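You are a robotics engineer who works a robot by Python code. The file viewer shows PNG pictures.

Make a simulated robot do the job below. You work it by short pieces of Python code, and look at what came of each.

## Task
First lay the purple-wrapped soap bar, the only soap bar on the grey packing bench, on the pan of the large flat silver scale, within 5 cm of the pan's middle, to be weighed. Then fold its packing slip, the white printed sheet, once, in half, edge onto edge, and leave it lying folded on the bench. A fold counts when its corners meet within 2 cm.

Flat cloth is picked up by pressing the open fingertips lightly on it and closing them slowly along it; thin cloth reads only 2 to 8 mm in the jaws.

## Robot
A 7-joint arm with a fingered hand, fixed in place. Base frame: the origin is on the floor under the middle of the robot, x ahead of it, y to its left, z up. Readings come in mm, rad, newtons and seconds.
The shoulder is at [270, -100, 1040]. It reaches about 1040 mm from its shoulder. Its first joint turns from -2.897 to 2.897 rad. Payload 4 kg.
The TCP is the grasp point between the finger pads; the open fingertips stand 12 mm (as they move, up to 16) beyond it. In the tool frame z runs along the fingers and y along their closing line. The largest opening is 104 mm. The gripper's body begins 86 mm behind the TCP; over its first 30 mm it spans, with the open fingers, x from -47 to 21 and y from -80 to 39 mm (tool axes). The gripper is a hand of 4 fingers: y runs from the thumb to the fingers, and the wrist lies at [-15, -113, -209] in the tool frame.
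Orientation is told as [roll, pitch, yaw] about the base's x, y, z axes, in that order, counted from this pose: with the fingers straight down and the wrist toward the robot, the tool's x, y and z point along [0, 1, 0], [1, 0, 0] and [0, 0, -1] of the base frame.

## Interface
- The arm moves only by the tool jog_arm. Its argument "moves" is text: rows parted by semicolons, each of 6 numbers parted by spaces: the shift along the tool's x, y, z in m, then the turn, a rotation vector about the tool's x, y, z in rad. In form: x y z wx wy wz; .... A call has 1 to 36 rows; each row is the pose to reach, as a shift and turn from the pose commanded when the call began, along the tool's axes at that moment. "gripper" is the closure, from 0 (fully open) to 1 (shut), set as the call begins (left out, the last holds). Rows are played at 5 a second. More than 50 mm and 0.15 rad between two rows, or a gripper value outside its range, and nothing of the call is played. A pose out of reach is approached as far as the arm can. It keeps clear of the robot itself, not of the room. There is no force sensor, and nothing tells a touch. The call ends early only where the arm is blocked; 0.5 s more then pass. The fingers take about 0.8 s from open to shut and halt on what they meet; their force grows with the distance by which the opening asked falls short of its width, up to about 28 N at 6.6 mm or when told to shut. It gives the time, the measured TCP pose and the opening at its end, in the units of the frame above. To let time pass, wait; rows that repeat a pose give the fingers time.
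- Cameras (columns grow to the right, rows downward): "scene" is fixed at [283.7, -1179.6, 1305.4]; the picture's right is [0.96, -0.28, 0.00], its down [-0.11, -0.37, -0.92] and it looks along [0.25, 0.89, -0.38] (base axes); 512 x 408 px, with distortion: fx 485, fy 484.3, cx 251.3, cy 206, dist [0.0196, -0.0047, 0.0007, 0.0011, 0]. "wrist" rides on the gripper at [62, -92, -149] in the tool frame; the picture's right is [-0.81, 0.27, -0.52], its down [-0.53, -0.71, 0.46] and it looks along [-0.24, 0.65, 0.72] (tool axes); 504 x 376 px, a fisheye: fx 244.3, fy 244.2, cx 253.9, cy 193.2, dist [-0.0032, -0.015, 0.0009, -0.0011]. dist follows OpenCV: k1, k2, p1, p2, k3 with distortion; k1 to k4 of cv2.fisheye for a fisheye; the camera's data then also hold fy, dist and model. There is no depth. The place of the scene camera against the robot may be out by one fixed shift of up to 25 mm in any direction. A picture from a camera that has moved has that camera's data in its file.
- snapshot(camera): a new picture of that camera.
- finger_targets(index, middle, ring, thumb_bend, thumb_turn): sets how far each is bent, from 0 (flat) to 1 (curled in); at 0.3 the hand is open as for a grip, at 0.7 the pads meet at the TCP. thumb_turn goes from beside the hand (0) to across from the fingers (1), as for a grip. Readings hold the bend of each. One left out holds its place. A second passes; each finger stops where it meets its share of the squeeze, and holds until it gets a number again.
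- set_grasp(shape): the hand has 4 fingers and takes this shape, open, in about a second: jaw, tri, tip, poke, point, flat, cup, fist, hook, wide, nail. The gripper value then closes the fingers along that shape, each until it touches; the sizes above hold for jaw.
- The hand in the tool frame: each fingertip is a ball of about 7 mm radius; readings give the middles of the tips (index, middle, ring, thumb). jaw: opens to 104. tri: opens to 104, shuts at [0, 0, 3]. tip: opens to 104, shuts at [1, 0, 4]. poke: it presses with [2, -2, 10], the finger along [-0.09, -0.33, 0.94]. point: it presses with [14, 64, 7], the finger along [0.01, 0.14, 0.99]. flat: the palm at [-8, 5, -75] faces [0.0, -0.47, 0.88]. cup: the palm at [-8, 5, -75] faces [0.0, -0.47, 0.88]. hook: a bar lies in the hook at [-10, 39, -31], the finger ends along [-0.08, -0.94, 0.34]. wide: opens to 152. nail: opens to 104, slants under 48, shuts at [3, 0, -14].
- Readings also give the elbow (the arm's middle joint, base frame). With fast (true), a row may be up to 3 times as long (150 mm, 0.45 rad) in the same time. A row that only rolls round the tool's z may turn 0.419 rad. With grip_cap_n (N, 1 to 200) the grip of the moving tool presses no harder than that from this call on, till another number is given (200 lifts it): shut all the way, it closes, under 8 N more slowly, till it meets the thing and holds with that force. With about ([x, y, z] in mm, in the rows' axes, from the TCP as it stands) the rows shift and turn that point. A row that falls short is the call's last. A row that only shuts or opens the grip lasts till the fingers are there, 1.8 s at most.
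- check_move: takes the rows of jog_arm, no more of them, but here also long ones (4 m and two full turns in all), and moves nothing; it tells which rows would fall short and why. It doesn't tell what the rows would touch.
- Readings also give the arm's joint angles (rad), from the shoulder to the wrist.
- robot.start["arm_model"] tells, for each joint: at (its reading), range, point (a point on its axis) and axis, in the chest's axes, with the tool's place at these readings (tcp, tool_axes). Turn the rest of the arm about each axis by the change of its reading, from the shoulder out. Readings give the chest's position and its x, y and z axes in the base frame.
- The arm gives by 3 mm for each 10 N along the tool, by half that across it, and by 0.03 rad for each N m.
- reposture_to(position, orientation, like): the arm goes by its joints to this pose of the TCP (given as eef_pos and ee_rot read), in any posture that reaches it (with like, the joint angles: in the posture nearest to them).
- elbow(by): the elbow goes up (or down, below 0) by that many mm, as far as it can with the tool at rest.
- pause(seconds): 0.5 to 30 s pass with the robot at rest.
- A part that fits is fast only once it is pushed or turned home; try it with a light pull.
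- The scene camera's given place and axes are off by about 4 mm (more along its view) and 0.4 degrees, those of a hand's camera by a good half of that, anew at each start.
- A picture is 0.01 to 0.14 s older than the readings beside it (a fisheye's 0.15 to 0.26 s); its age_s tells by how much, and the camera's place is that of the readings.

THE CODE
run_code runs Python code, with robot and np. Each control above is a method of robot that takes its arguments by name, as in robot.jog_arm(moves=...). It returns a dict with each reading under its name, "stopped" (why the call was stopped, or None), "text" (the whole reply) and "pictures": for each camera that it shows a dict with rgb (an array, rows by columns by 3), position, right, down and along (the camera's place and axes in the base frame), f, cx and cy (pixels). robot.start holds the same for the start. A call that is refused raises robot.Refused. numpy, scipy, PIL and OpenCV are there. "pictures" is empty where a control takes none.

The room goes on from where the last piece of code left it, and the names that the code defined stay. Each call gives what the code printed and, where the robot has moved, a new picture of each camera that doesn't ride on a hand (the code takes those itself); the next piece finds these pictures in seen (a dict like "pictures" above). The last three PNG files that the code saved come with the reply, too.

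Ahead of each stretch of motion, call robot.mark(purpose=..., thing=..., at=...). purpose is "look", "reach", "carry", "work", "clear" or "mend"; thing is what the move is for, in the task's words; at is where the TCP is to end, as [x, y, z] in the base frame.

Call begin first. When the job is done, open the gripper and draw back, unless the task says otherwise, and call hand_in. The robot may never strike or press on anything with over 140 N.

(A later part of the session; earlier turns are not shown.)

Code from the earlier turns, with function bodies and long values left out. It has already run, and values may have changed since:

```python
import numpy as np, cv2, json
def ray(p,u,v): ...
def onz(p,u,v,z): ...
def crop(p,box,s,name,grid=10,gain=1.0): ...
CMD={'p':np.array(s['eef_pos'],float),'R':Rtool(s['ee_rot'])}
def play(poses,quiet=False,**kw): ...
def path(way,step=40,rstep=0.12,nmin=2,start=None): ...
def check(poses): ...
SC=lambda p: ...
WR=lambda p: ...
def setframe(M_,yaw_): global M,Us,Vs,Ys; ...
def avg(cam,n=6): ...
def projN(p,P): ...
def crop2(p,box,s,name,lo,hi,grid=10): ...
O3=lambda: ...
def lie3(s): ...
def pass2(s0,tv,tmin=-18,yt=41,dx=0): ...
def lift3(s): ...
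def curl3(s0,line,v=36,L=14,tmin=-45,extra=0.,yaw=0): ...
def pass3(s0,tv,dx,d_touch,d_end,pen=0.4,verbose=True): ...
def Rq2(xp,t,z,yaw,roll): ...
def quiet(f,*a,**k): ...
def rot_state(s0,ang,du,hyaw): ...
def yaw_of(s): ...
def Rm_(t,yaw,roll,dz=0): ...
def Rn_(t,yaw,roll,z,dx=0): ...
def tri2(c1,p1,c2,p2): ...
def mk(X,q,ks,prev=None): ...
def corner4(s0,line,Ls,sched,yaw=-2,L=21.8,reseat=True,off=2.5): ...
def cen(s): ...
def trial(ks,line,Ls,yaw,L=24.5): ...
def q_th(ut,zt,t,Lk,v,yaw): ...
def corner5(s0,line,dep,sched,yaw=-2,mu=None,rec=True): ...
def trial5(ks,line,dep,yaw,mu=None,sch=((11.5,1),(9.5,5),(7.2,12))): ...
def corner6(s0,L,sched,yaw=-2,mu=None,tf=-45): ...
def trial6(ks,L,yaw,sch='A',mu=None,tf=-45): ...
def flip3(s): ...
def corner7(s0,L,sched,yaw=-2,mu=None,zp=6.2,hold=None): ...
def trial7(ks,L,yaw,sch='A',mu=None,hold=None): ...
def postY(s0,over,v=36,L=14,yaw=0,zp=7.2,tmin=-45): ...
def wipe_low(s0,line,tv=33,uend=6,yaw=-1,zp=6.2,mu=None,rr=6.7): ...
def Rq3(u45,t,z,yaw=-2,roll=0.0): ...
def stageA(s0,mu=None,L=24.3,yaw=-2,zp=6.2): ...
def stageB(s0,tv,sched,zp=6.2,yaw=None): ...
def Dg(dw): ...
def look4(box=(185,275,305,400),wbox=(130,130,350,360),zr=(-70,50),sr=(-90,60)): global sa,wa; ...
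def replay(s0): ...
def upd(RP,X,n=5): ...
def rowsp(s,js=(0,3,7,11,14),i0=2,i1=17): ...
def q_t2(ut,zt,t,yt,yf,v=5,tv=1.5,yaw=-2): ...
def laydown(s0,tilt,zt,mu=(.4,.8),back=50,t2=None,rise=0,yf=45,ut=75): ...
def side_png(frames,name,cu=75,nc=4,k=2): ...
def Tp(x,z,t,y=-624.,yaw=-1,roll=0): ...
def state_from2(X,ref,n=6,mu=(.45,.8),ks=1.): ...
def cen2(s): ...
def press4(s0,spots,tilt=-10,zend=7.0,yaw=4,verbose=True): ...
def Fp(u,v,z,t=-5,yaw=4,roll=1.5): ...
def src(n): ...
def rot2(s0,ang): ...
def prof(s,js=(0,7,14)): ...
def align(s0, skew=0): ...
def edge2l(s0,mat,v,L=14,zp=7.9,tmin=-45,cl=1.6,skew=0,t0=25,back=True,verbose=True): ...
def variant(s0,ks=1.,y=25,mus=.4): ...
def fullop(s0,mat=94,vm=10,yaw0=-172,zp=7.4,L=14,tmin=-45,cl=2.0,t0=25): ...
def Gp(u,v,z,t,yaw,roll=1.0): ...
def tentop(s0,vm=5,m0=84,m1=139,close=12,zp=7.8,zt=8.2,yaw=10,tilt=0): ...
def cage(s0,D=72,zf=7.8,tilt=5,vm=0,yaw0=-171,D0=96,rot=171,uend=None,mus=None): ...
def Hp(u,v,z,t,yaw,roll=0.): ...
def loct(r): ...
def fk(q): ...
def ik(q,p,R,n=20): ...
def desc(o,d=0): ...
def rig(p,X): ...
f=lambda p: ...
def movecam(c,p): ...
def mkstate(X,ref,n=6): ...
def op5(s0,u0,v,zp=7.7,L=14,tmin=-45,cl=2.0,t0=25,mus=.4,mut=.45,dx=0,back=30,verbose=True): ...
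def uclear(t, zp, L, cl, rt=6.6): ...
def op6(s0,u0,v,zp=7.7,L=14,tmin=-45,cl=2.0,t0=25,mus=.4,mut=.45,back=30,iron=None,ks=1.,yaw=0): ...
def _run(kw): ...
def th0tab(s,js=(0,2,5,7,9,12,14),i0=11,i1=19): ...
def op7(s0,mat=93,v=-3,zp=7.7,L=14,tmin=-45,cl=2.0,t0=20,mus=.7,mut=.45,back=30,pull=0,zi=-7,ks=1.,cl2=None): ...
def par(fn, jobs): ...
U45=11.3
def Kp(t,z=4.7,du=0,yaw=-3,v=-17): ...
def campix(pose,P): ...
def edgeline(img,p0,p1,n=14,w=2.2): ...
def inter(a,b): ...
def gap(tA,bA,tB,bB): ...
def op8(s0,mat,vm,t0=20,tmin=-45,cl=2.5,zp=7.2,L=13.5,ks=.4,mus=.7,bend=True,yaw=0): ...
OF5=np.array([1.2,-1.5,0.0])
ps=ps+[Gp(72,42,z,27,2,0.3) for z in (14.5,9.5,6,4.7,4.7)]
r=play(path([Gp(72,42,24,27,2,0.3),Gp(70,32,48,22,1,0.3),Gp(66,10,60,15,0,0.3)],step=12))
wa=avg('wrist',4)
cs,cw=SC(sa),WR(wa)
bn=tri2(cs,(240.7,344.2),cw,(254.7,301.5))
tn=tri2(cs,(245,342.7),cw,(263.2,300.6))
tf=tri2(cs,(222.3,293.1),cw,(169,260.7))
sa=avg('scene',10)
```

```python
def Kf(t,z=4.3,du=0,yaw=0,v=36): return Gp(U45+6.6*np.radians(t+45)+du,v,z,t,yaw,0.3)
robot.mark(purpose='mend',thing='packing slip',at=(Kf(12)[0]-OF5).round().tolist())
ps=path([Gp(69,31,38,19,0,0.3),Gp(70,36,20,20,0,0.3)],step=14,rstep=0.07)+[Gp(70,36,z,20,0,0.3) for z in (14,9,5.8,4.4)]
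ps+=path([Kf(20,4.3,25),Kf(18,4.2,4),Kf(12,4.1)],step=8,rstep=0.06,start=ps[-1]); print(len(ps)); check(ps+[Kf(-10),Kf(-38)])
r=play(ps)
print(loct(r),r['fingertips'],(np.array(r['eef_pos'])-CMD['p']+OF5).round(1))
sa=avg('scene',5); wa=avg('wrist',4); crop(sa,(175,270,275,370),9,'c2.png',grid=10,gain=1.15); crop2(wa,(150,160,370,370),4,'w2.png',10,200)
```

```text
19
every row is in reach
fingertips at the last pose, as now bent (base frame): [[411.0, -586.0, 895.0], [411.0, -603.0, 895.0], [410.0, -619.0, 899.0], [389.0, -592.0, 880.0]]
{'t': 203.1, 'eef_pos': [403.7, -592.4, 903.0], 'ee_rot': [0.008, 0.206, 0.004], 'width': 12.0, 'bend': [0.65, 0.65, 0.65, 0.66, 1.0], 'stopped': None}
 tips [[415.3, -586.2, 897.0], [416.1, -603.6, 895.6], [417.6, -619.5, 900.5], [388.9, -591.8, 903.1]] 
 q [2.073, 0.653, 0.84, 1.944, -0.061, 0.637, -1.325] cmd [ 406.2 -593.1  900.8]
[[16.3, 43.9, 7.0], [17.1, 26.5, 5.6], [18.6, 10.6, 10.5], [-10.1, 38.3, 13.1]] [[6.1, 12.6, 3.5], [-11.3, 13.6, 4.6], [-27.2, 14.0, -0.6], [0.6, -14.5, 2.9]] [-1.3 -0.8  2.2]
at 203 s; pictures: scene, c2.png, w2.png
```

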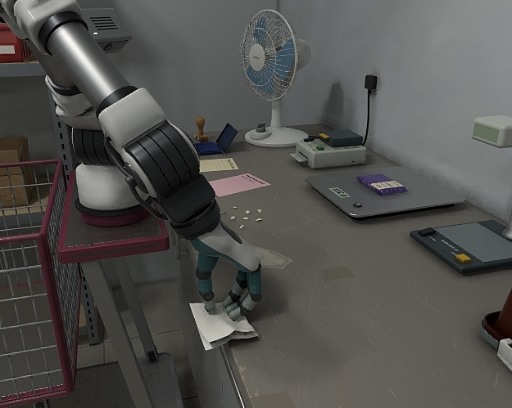

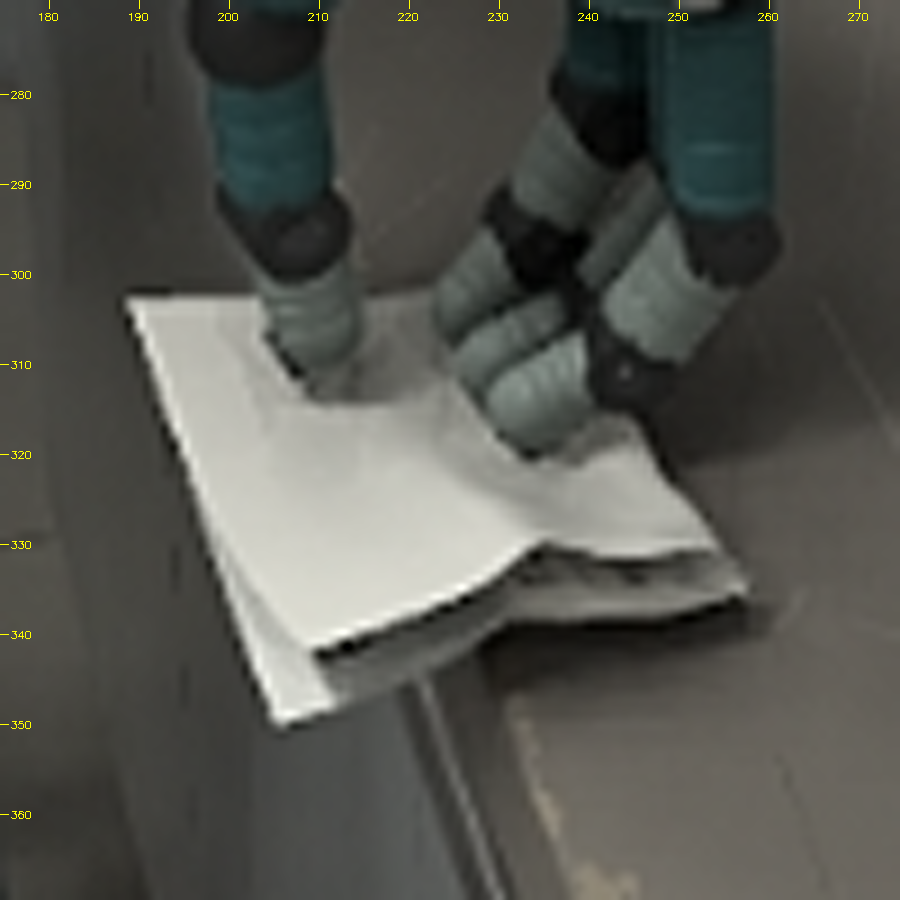

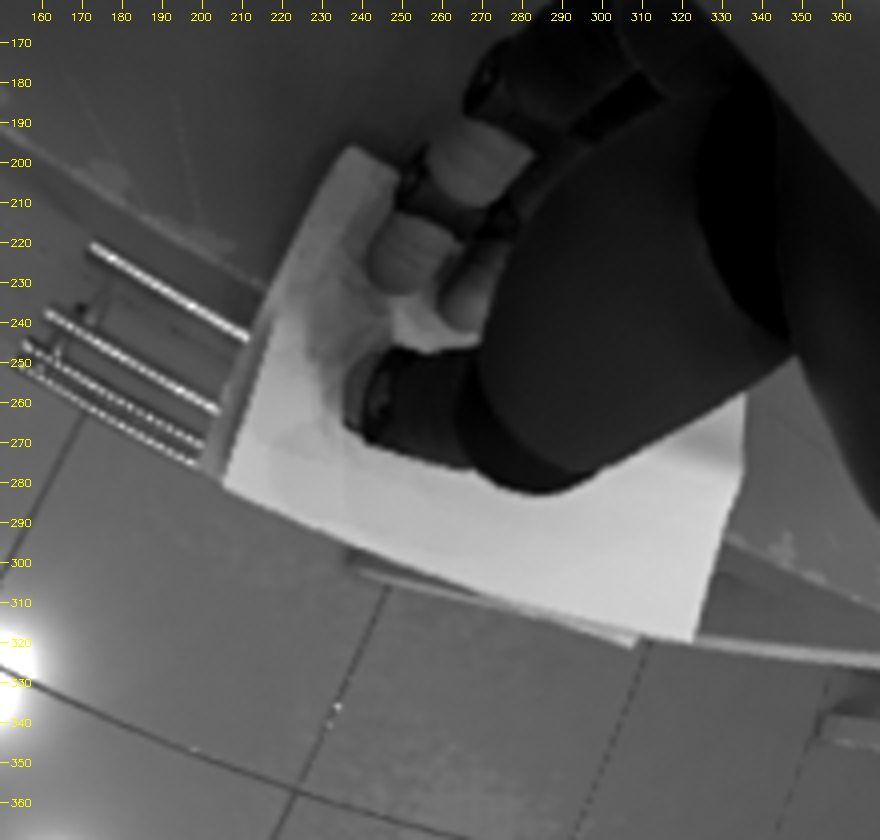

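```python
cs,cw=SC(sa),WR(wa)
tf=tri2(cs,(188.3,302.4),cw,(205,281.3)); tn=tri2(cs,(209,342),cw,(323.3,320)); bn=tri2(cs,(205,350.5),cw,(308,321.5)); print('top far',tf,'top near',tn,'bot near',bn)
if -44<tf[0][0]<-33:
    robot.mark(purpose='work',thing='packing slip',at=(Kf(-30)[0]-OF5).round().tolist())
    ps=path([Kf(t,3.8,0.4) for t in (2,-8,-19,-30)],step=6,rstep=0.085)
    r=play(ps)
    print(loct(r),r['fingertips'],(np.array(r['eef_pos'])-CMD['p']+OF5).round(1),r['elbow'])
    sa=avg('scene',5); wa=avg('wrist',4); crop(sa,(175,275,275,375),9,'c2.png',grid=10,gain=1.25); crop2(wa,(150,160,370,370),4,'w2.png',10,200)
```

```text
top far (array([-37.6,  56.6,  11.6]), np.float64(0.1)) top near (array([-28.1, -48.7,  18.3]), np.float64(0.8)) bot near (array([-32.7, -45.2,   3.5]), np.float64(0.2))
{'t': 205.4, 'eef_pos': [398.7, -592.1, 893.0], 'ee_rot': [0.004, -0.526, -0.002], 'width': 12.0, 'bend': [0.64, 0.66, 0.65, 0.66, 1.0], 'stopped': None}
 tips [[412.9, -586.4, 897.1], [412.2, -603.2, 896.0], [410.5, -619.3, 900.5], [387.6, -591.5, 883.2]] 
 q [2.553, 1.22, 1.222, 1.97, 0.136, 0.632, -1.785] cmd [ 400.3 -593.1  890.8]
[[13.9, 43.7, 7.1], [13.2, 26.9, 6.0], [11.5, 10.8, 10.5], [-11.4, 38.7, -6.8]] [[5.7, 14.3, 3.6], [-11.1, 13.2, 4.2], [-27.2, 14.0, -0.6], [0.6, -14.5, 2.9]] [-0.4 -0.5  2.2] [-44.1, -354.1, 1172.6]
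at 205 s; pictures: scene, c2.png, w2.png
```

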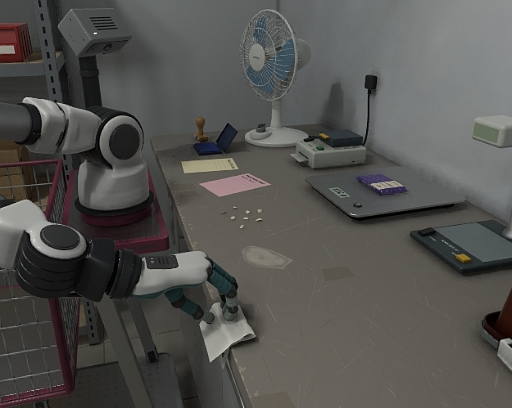

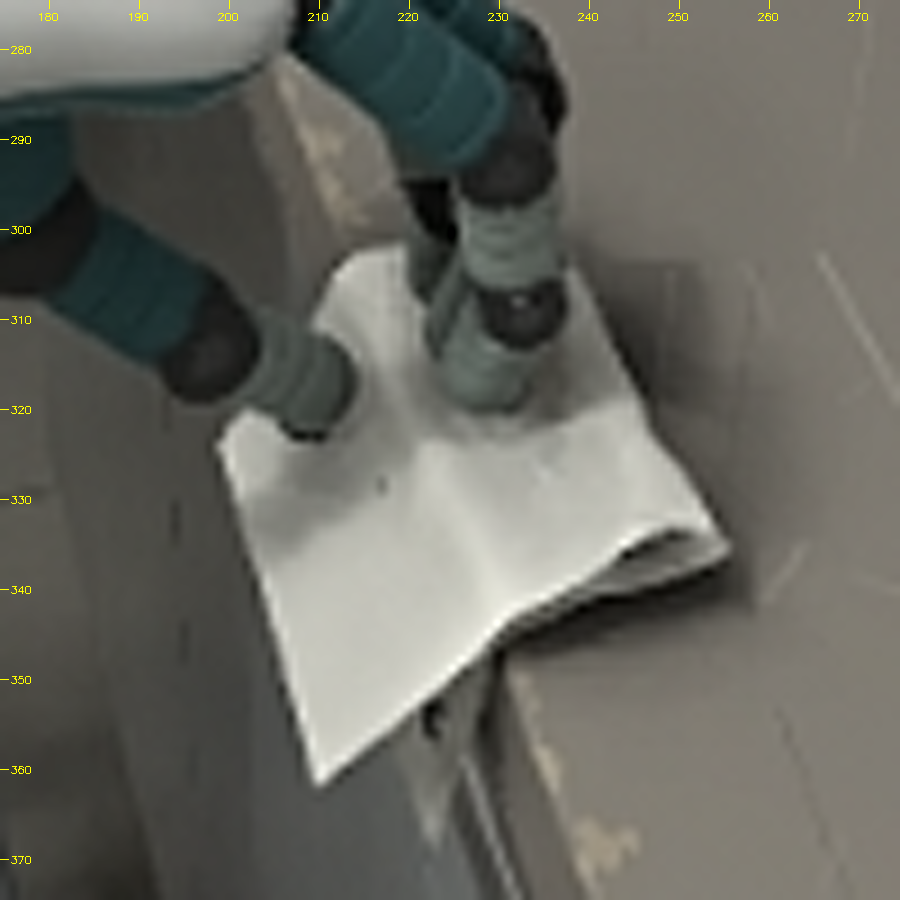

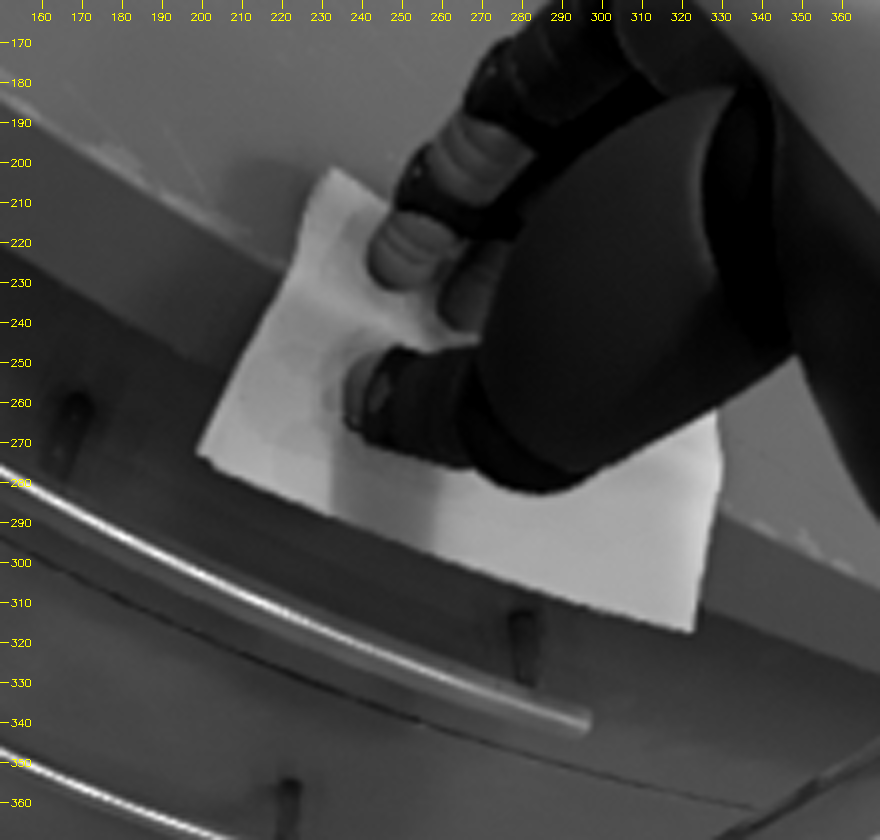

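```python
cs,cw=SC(sa),WR(wa)
tf=tri2(cs,(198.7,323.5),cw,(198.3,273)); print('far corner',tf,'angle %.0f'%np.degrees(np.arctan2(-tf[0][2],-tf[0][0])),'top near',tri2(cs,(210,362),cw,(322.8,317.6)))
robot.mark(purpose='work',thing='packing slip',at=(Kf(20,4.4,56)[0]-OF5).round().tolist())
ps=path([Kf(-19,3.8,.4),Kf(-8,3.8,.4),Kf(4,3.9,.4),Kf(13,4.0,3),Kf(19,4.2,13),Kf(20,4.3,32),Kf(20,4.4,56)],step=7.5,rstep=0.1); print(len(ps))
r=play(ps)
print(loct(r),(np.array(r['eef_pos'])-CMD['p']+OF5).round(1))
sa=avg('scene',5); wa=avg('wrist',4); crop(sa,(205,265,305,360),10,'c2.png',grid=10,gain=1.2); crop2(wa,(150,170,350,360),5,'w2.png',10,200)
```

```text
far corner (array([-23. ,  60.4, -30.7]), np.float64(1.3)) angle 53 top near (array([-27.6, -47.7, -14.5]), np.float64(0.7))
16
{'t': 208.9, 'eef_pos': [462.3, -593.5, 903.5], 'ee_rot': [-0.001, 0.348, -0.002], 'width': 12.3, 'bend': [0.66, 0.65, 0.65, 0.66, 1.0], 'stopped': None}
 tips [[472.1, -587.8, 895.6], [473.3, -604.6, 895.1], [475.6, -620.7, 899.3], [447.7, -592.9, 905.7]] 
 q [1.785, 0.613, 0.682, 1.878, -0.15, 0.658, -1.103] cmd [ 464.2 -593.1  902.7]
[[73.1, 42.3, 5.6], [74.3, 25.5, 5.1], [76.6, 9.4, 9.3], [48.7, 37.3, 15.7]] [-0.7 -1.9  0.8]
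at 209 s; pictures: scene, c2.png, w2.png
```

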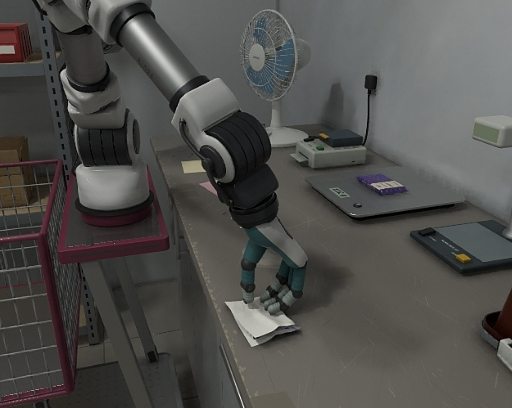

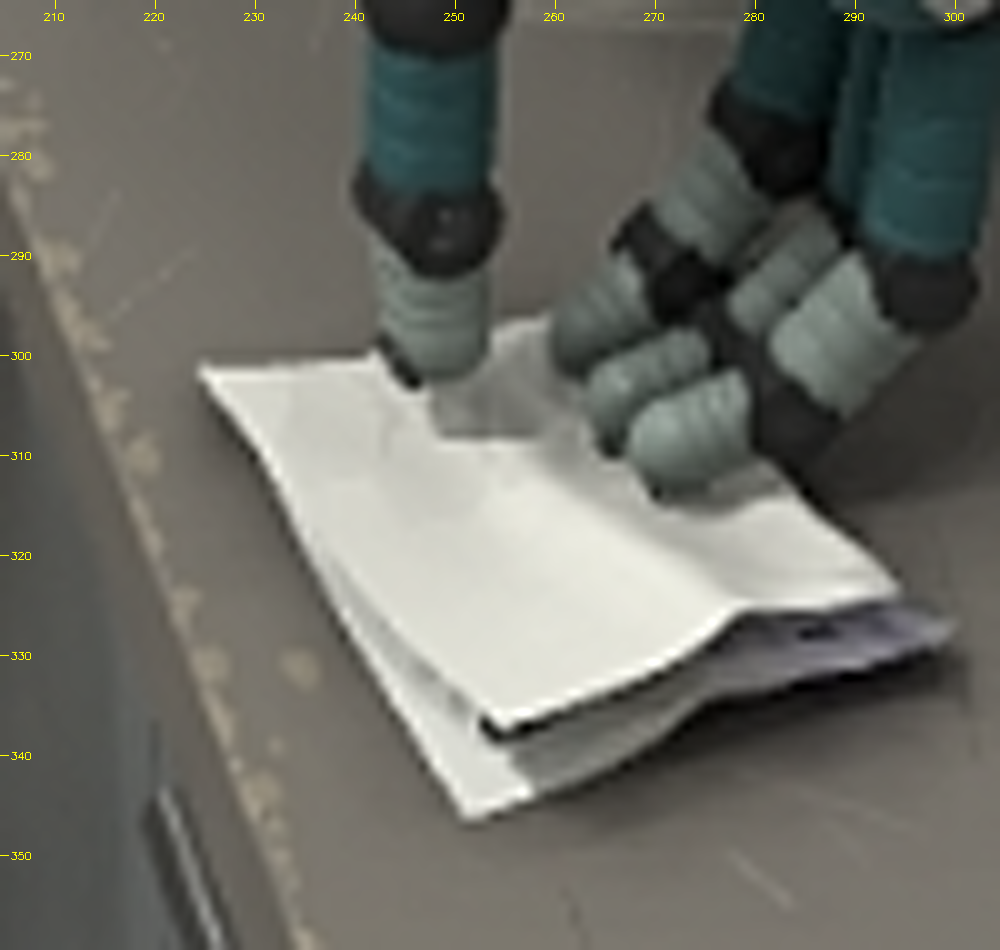

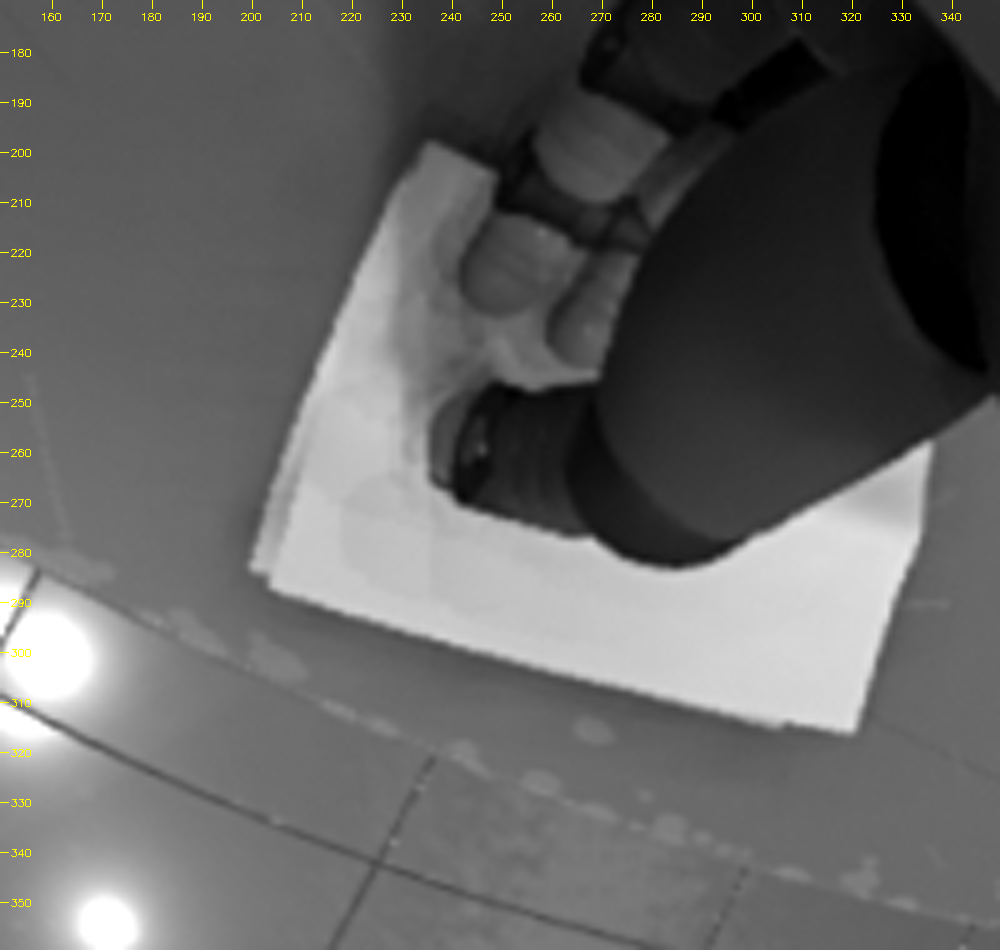

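```python
robot.mark(purpose='clear',thing='packing slip',at=(Gp(68,14,60,15,0)[0]-OF5).round().tolist())
r=play(path([Kf(20,24,56),Gp(72,29,46,18,0,0.3),Gp(68,14,60,15,0,0.3)],step=12))
print(loct(r))
sa=avg('scene',6); wa=avg('wrist',5); crop(sa,(210,270,310,360),10,'c2.png',grid=10,gain=1.2); crop2(wa,(130,150,330,330),5,'w2.png',10,200)
```

```text
{'t': 211.0, 'eef_pos': [456.0, -614.5, 957.9], 'ee_rot': [0.005, 0.26, 0.0], 'width': 12.5, 'bend': [0.65, 0.65, 0.65, 0.66, 1.0], 'stopped': None}
 tips [[466.5, -608.8, 950.9], [467.7, -625.6, 950.4], [469.6, -641.7, 954.7], [441.2, -613.9, 958.8]] 
 q [1.895, 0.59, 0.773, 1.791, -0.047, 0.777, -1.206] cmd [ 456.7 -615.1  957.3]
[[67.5, 21.4, 60.9], [68.7, 4.6, 60.4], [70.6, -11.5, 64.7], [42.2, 16.3, 68.8]]
at 211 s; pictures: scene, c2.png, w2.png
```

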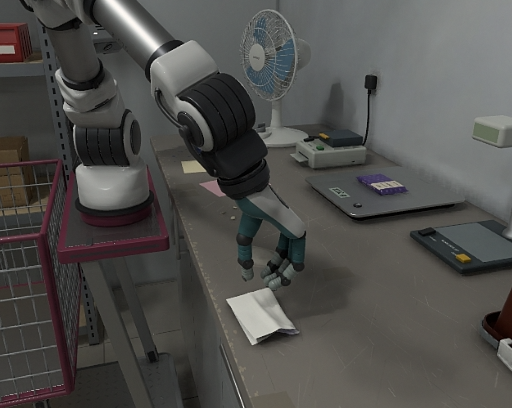

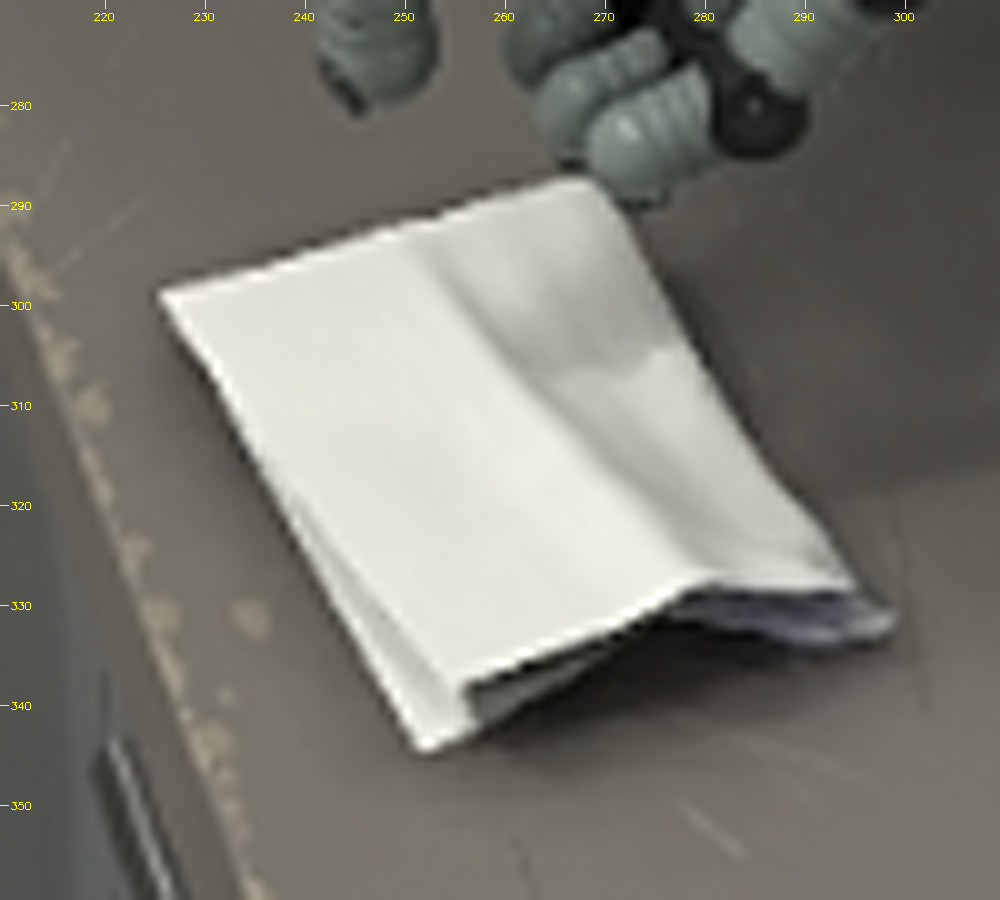

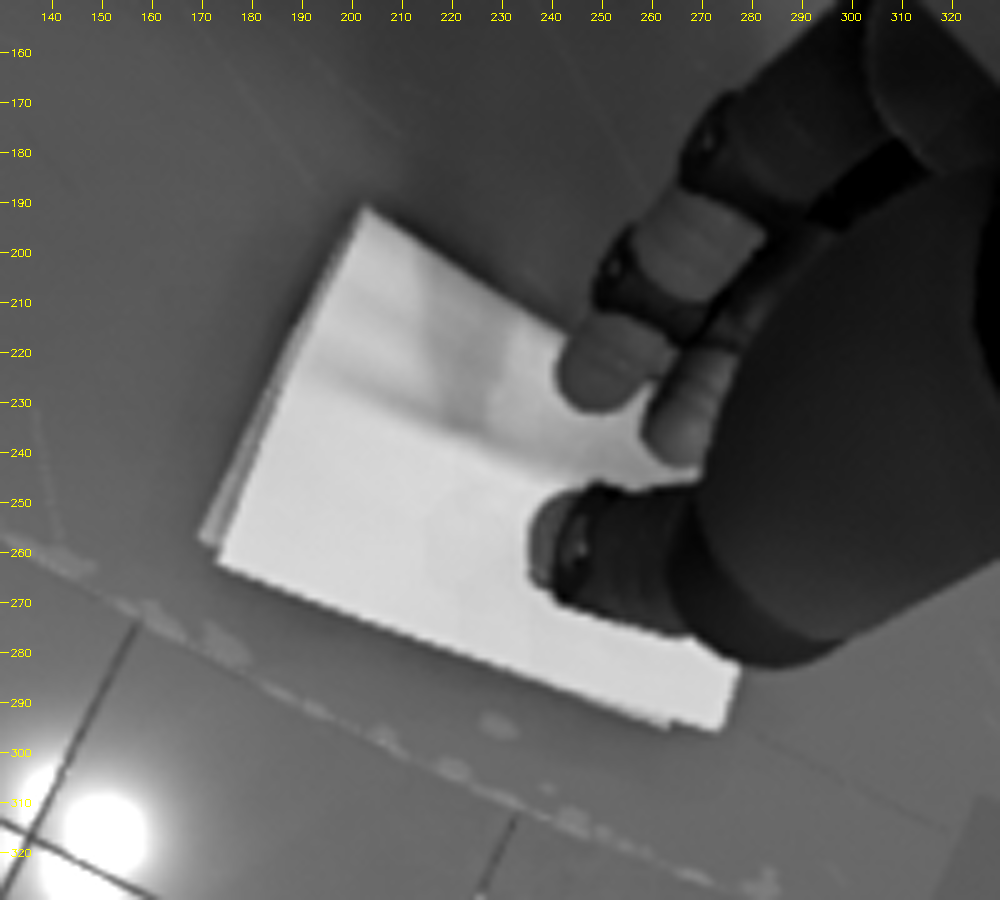

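```python
WV12=(sa,wa); cs,cw=SC(sa),WR(wa)
bn=tri2(cs,(251.7,345.2),cw,(263.3,295.6)); tn=tri2(cs,(256,338.2),cw,(274,296.2)); tf=tri2(cs,(225,298.6),cw,(172.8,262.3))
print('bottom near',bn,'top near',tn,'gap %.1f'%np.linalg.norm(bn[0]-tn[0])); print('top far',tf)
for z in (0.5,3,6,9): 
    b=onz(cw,168.8,257.5,890+z)-O3(); print('bottom far',b.round(1),'gap %.1f'%np.linalg.norm(b-tf[0]),projN(cs,(b+O3())[None]).round(1))
print('fold far',tri2(cs,(268.5,287.3),cw,(202.5,190.5)))
o=np.array(cs['position']); d=ray(cs,281,327.7); print('ridge',[(o+d*(M[1]+vv-o[1])/d[1]-O3()).round(1).tolist() for vv in (-46,-42)])
```

```text
bottom near (array([ 28.7, -48.1,   0.2]), np.float64(0.3)) top near (array([ 32.3, -52.7,  13.9]), np.float64(2.1)) gap 14.9
top far (array([16.6, 52.3, 10.8]), np.float64(0.2))
bottom far [19.3 56.6  0.5] gap 11.5 [[226.3 302.6]]
bottom far [19.1 56.8  3. ] gap 9.4 [[226.2 301.1]]
bottom far [19. 57.  6.] gap 7.2 [[226.  299.3]]
bottom far [18.8 57.3  9. ] gap 5.7 [[225.8 297.6]]
fold far (array([88.2, 61. , 12.9]), np.float64(2.3))
ridge [[69.9, -46.0, 18.0], [71.4, -42.0, 14.8]]
at 211 s; pictures: none, as the robot has not moved
```

```python
goal=Hp(-30,5,125,0,-3)
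robot.mark(purpose='clear',thing='packing slip',at=(goal[0]-OF5).round().tolist())
r=play(path([Hp(30,12,98,9,-1),goal],step=22,rstep=0.08),gripper=0.0,grip_cap_n=200)
print(loct(r))
sa=avg('scene',6); wa=avg('wrist',8); crop(sa,(210,270,310,360),10,'c2.png',grid=10,gain=1.2); crop2(wa,(150,150,280,280),8,'w2.png',10,200)
```

```text
{'t': 212.6, 'eef_pos': [370.5, -626.1, 1015.9], 'ee_rot': [-0.002, 0.003, -0.054], 'width': 98.5, 'bend': [0.3, 0.3, 0.3, 0.33, 0.97], 'stopped': None}
 tips [[429.3, -623.0, 1013.1], [429.2, -640.7, 1012.6], [427.4, -657.4, 1015.4], [311.7, -622.7, 1014.1]] 
 q [2.32, 0.6, 1.004, 1.792, 0.175, 0.869, -1.491] cmd [ 370.2 -626.7 1015. ]
[[30.3, 7.2, 123.1], [30.2, -10.5, 122.6], [28.4, -27.3, 125.4], [-87.3, 7.4, 124.1]]
at 213 s; pictures: scene, c2.png, w2.png
```

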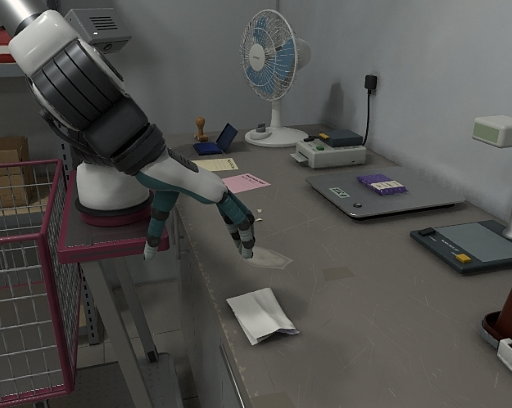

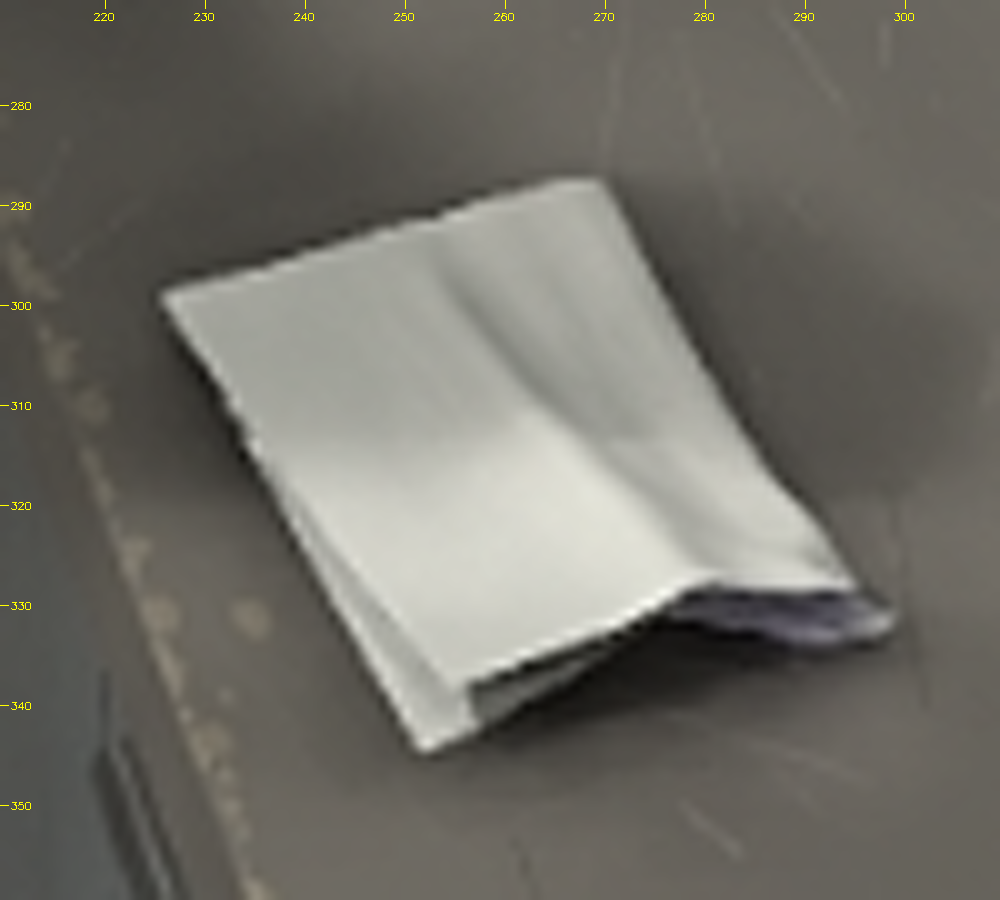

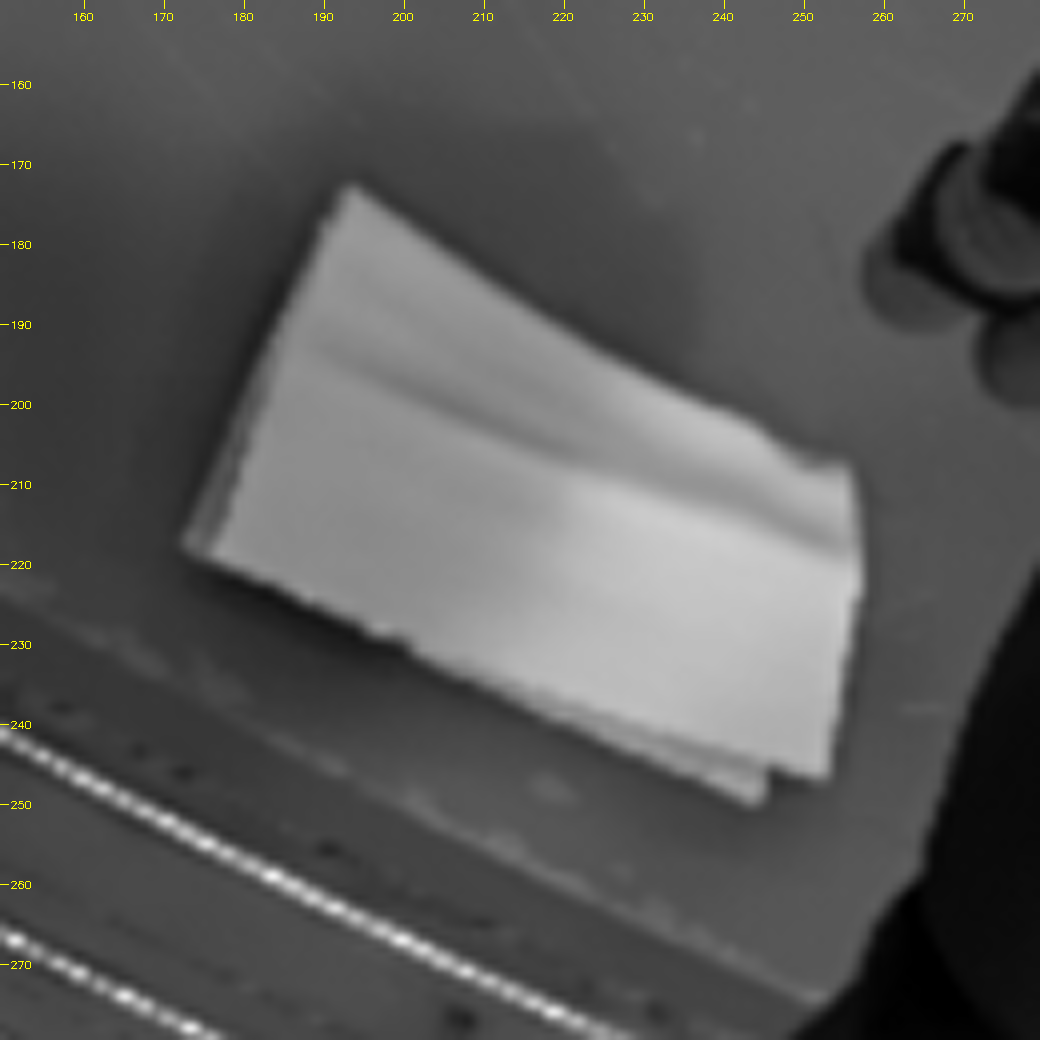

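```python
cwA=WR(WV12[1]); cwB=WR(wa); cs=SC(sa)
def triN(obs):
    A=np.zeros((3,3)); b=np.zeros(3)
    for c,p in obs:
        d=ray(c,*p); d=d/np.linalg.norm(d); P=np.eye(3)-np.outer(d,d); A+=P; b+=P@np.array(c['position'])
    return np.linalg.solve(A,b)-O3()
bf=triN([(cwA,(168.8,257.5)),(cwB,(171.8,218))]); tf=triN([(cwA,(172.8,262.3)),(cwB,(175.6,219.3))])
bn=triN([(cwA,(263.3,295.6)),(cwB,(244.8,250.6)),(cs,(251.7,345.2))]); tn=triN([(cwA,(274,296.2)),(cwB,(253.2,247.3)),(cs,(256,338.2))])
print(bf.round(1),tf.round(1),'far gap %.1f'%np.linalg.norm(bf-tf)); print(bn.round(1),tn.round(1),'near gap %.1f'%np.linalg.norm(bn-tn))
print('fold',triN([(cwB,(193.3,172)),(cs,(269.5,287.3))]).round(1),triN([(cwB,(255.7,207.3)),(cs,(299.3,331.7))]).round(1))
# soap against the pan's middle (fixed camera)
pan=np.array([onz(cs,*p,912) for p in ((305.5,178.5),(354,215.5),(464.5,199.5),(402,167))]); print('pan middle',pan.mean(0).round(), 'soap',np.array([onz(cs,*p,925) for p in ((357,178),(381,193),(407,189),(382,174))]).mean(0).round())
crop(sa,(295,150,475,230),6,'c2.png',grid=10,gain=1.2)
```

```text
[19.4 56.9 -2.8] [17.  52.2  4.3] far gap 8.8
[ 27.9 -48.3  -0.5] [ 31.3 -52.9  12.9] near gap 14.6
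fold [88.4 61.4 11.7] [ 96.7 -43.9   3.8]
pan middle [ 857. -255.  912.] soap [ 857. -256.  925.]
at 213 s; pictures: c2.png
```

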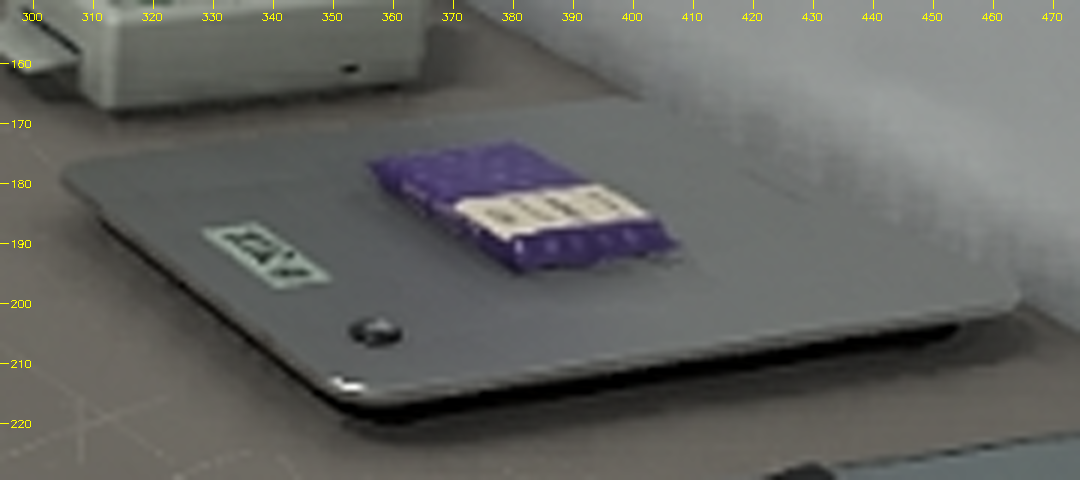

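Request:
hand_in()

```text
Handed in.
```

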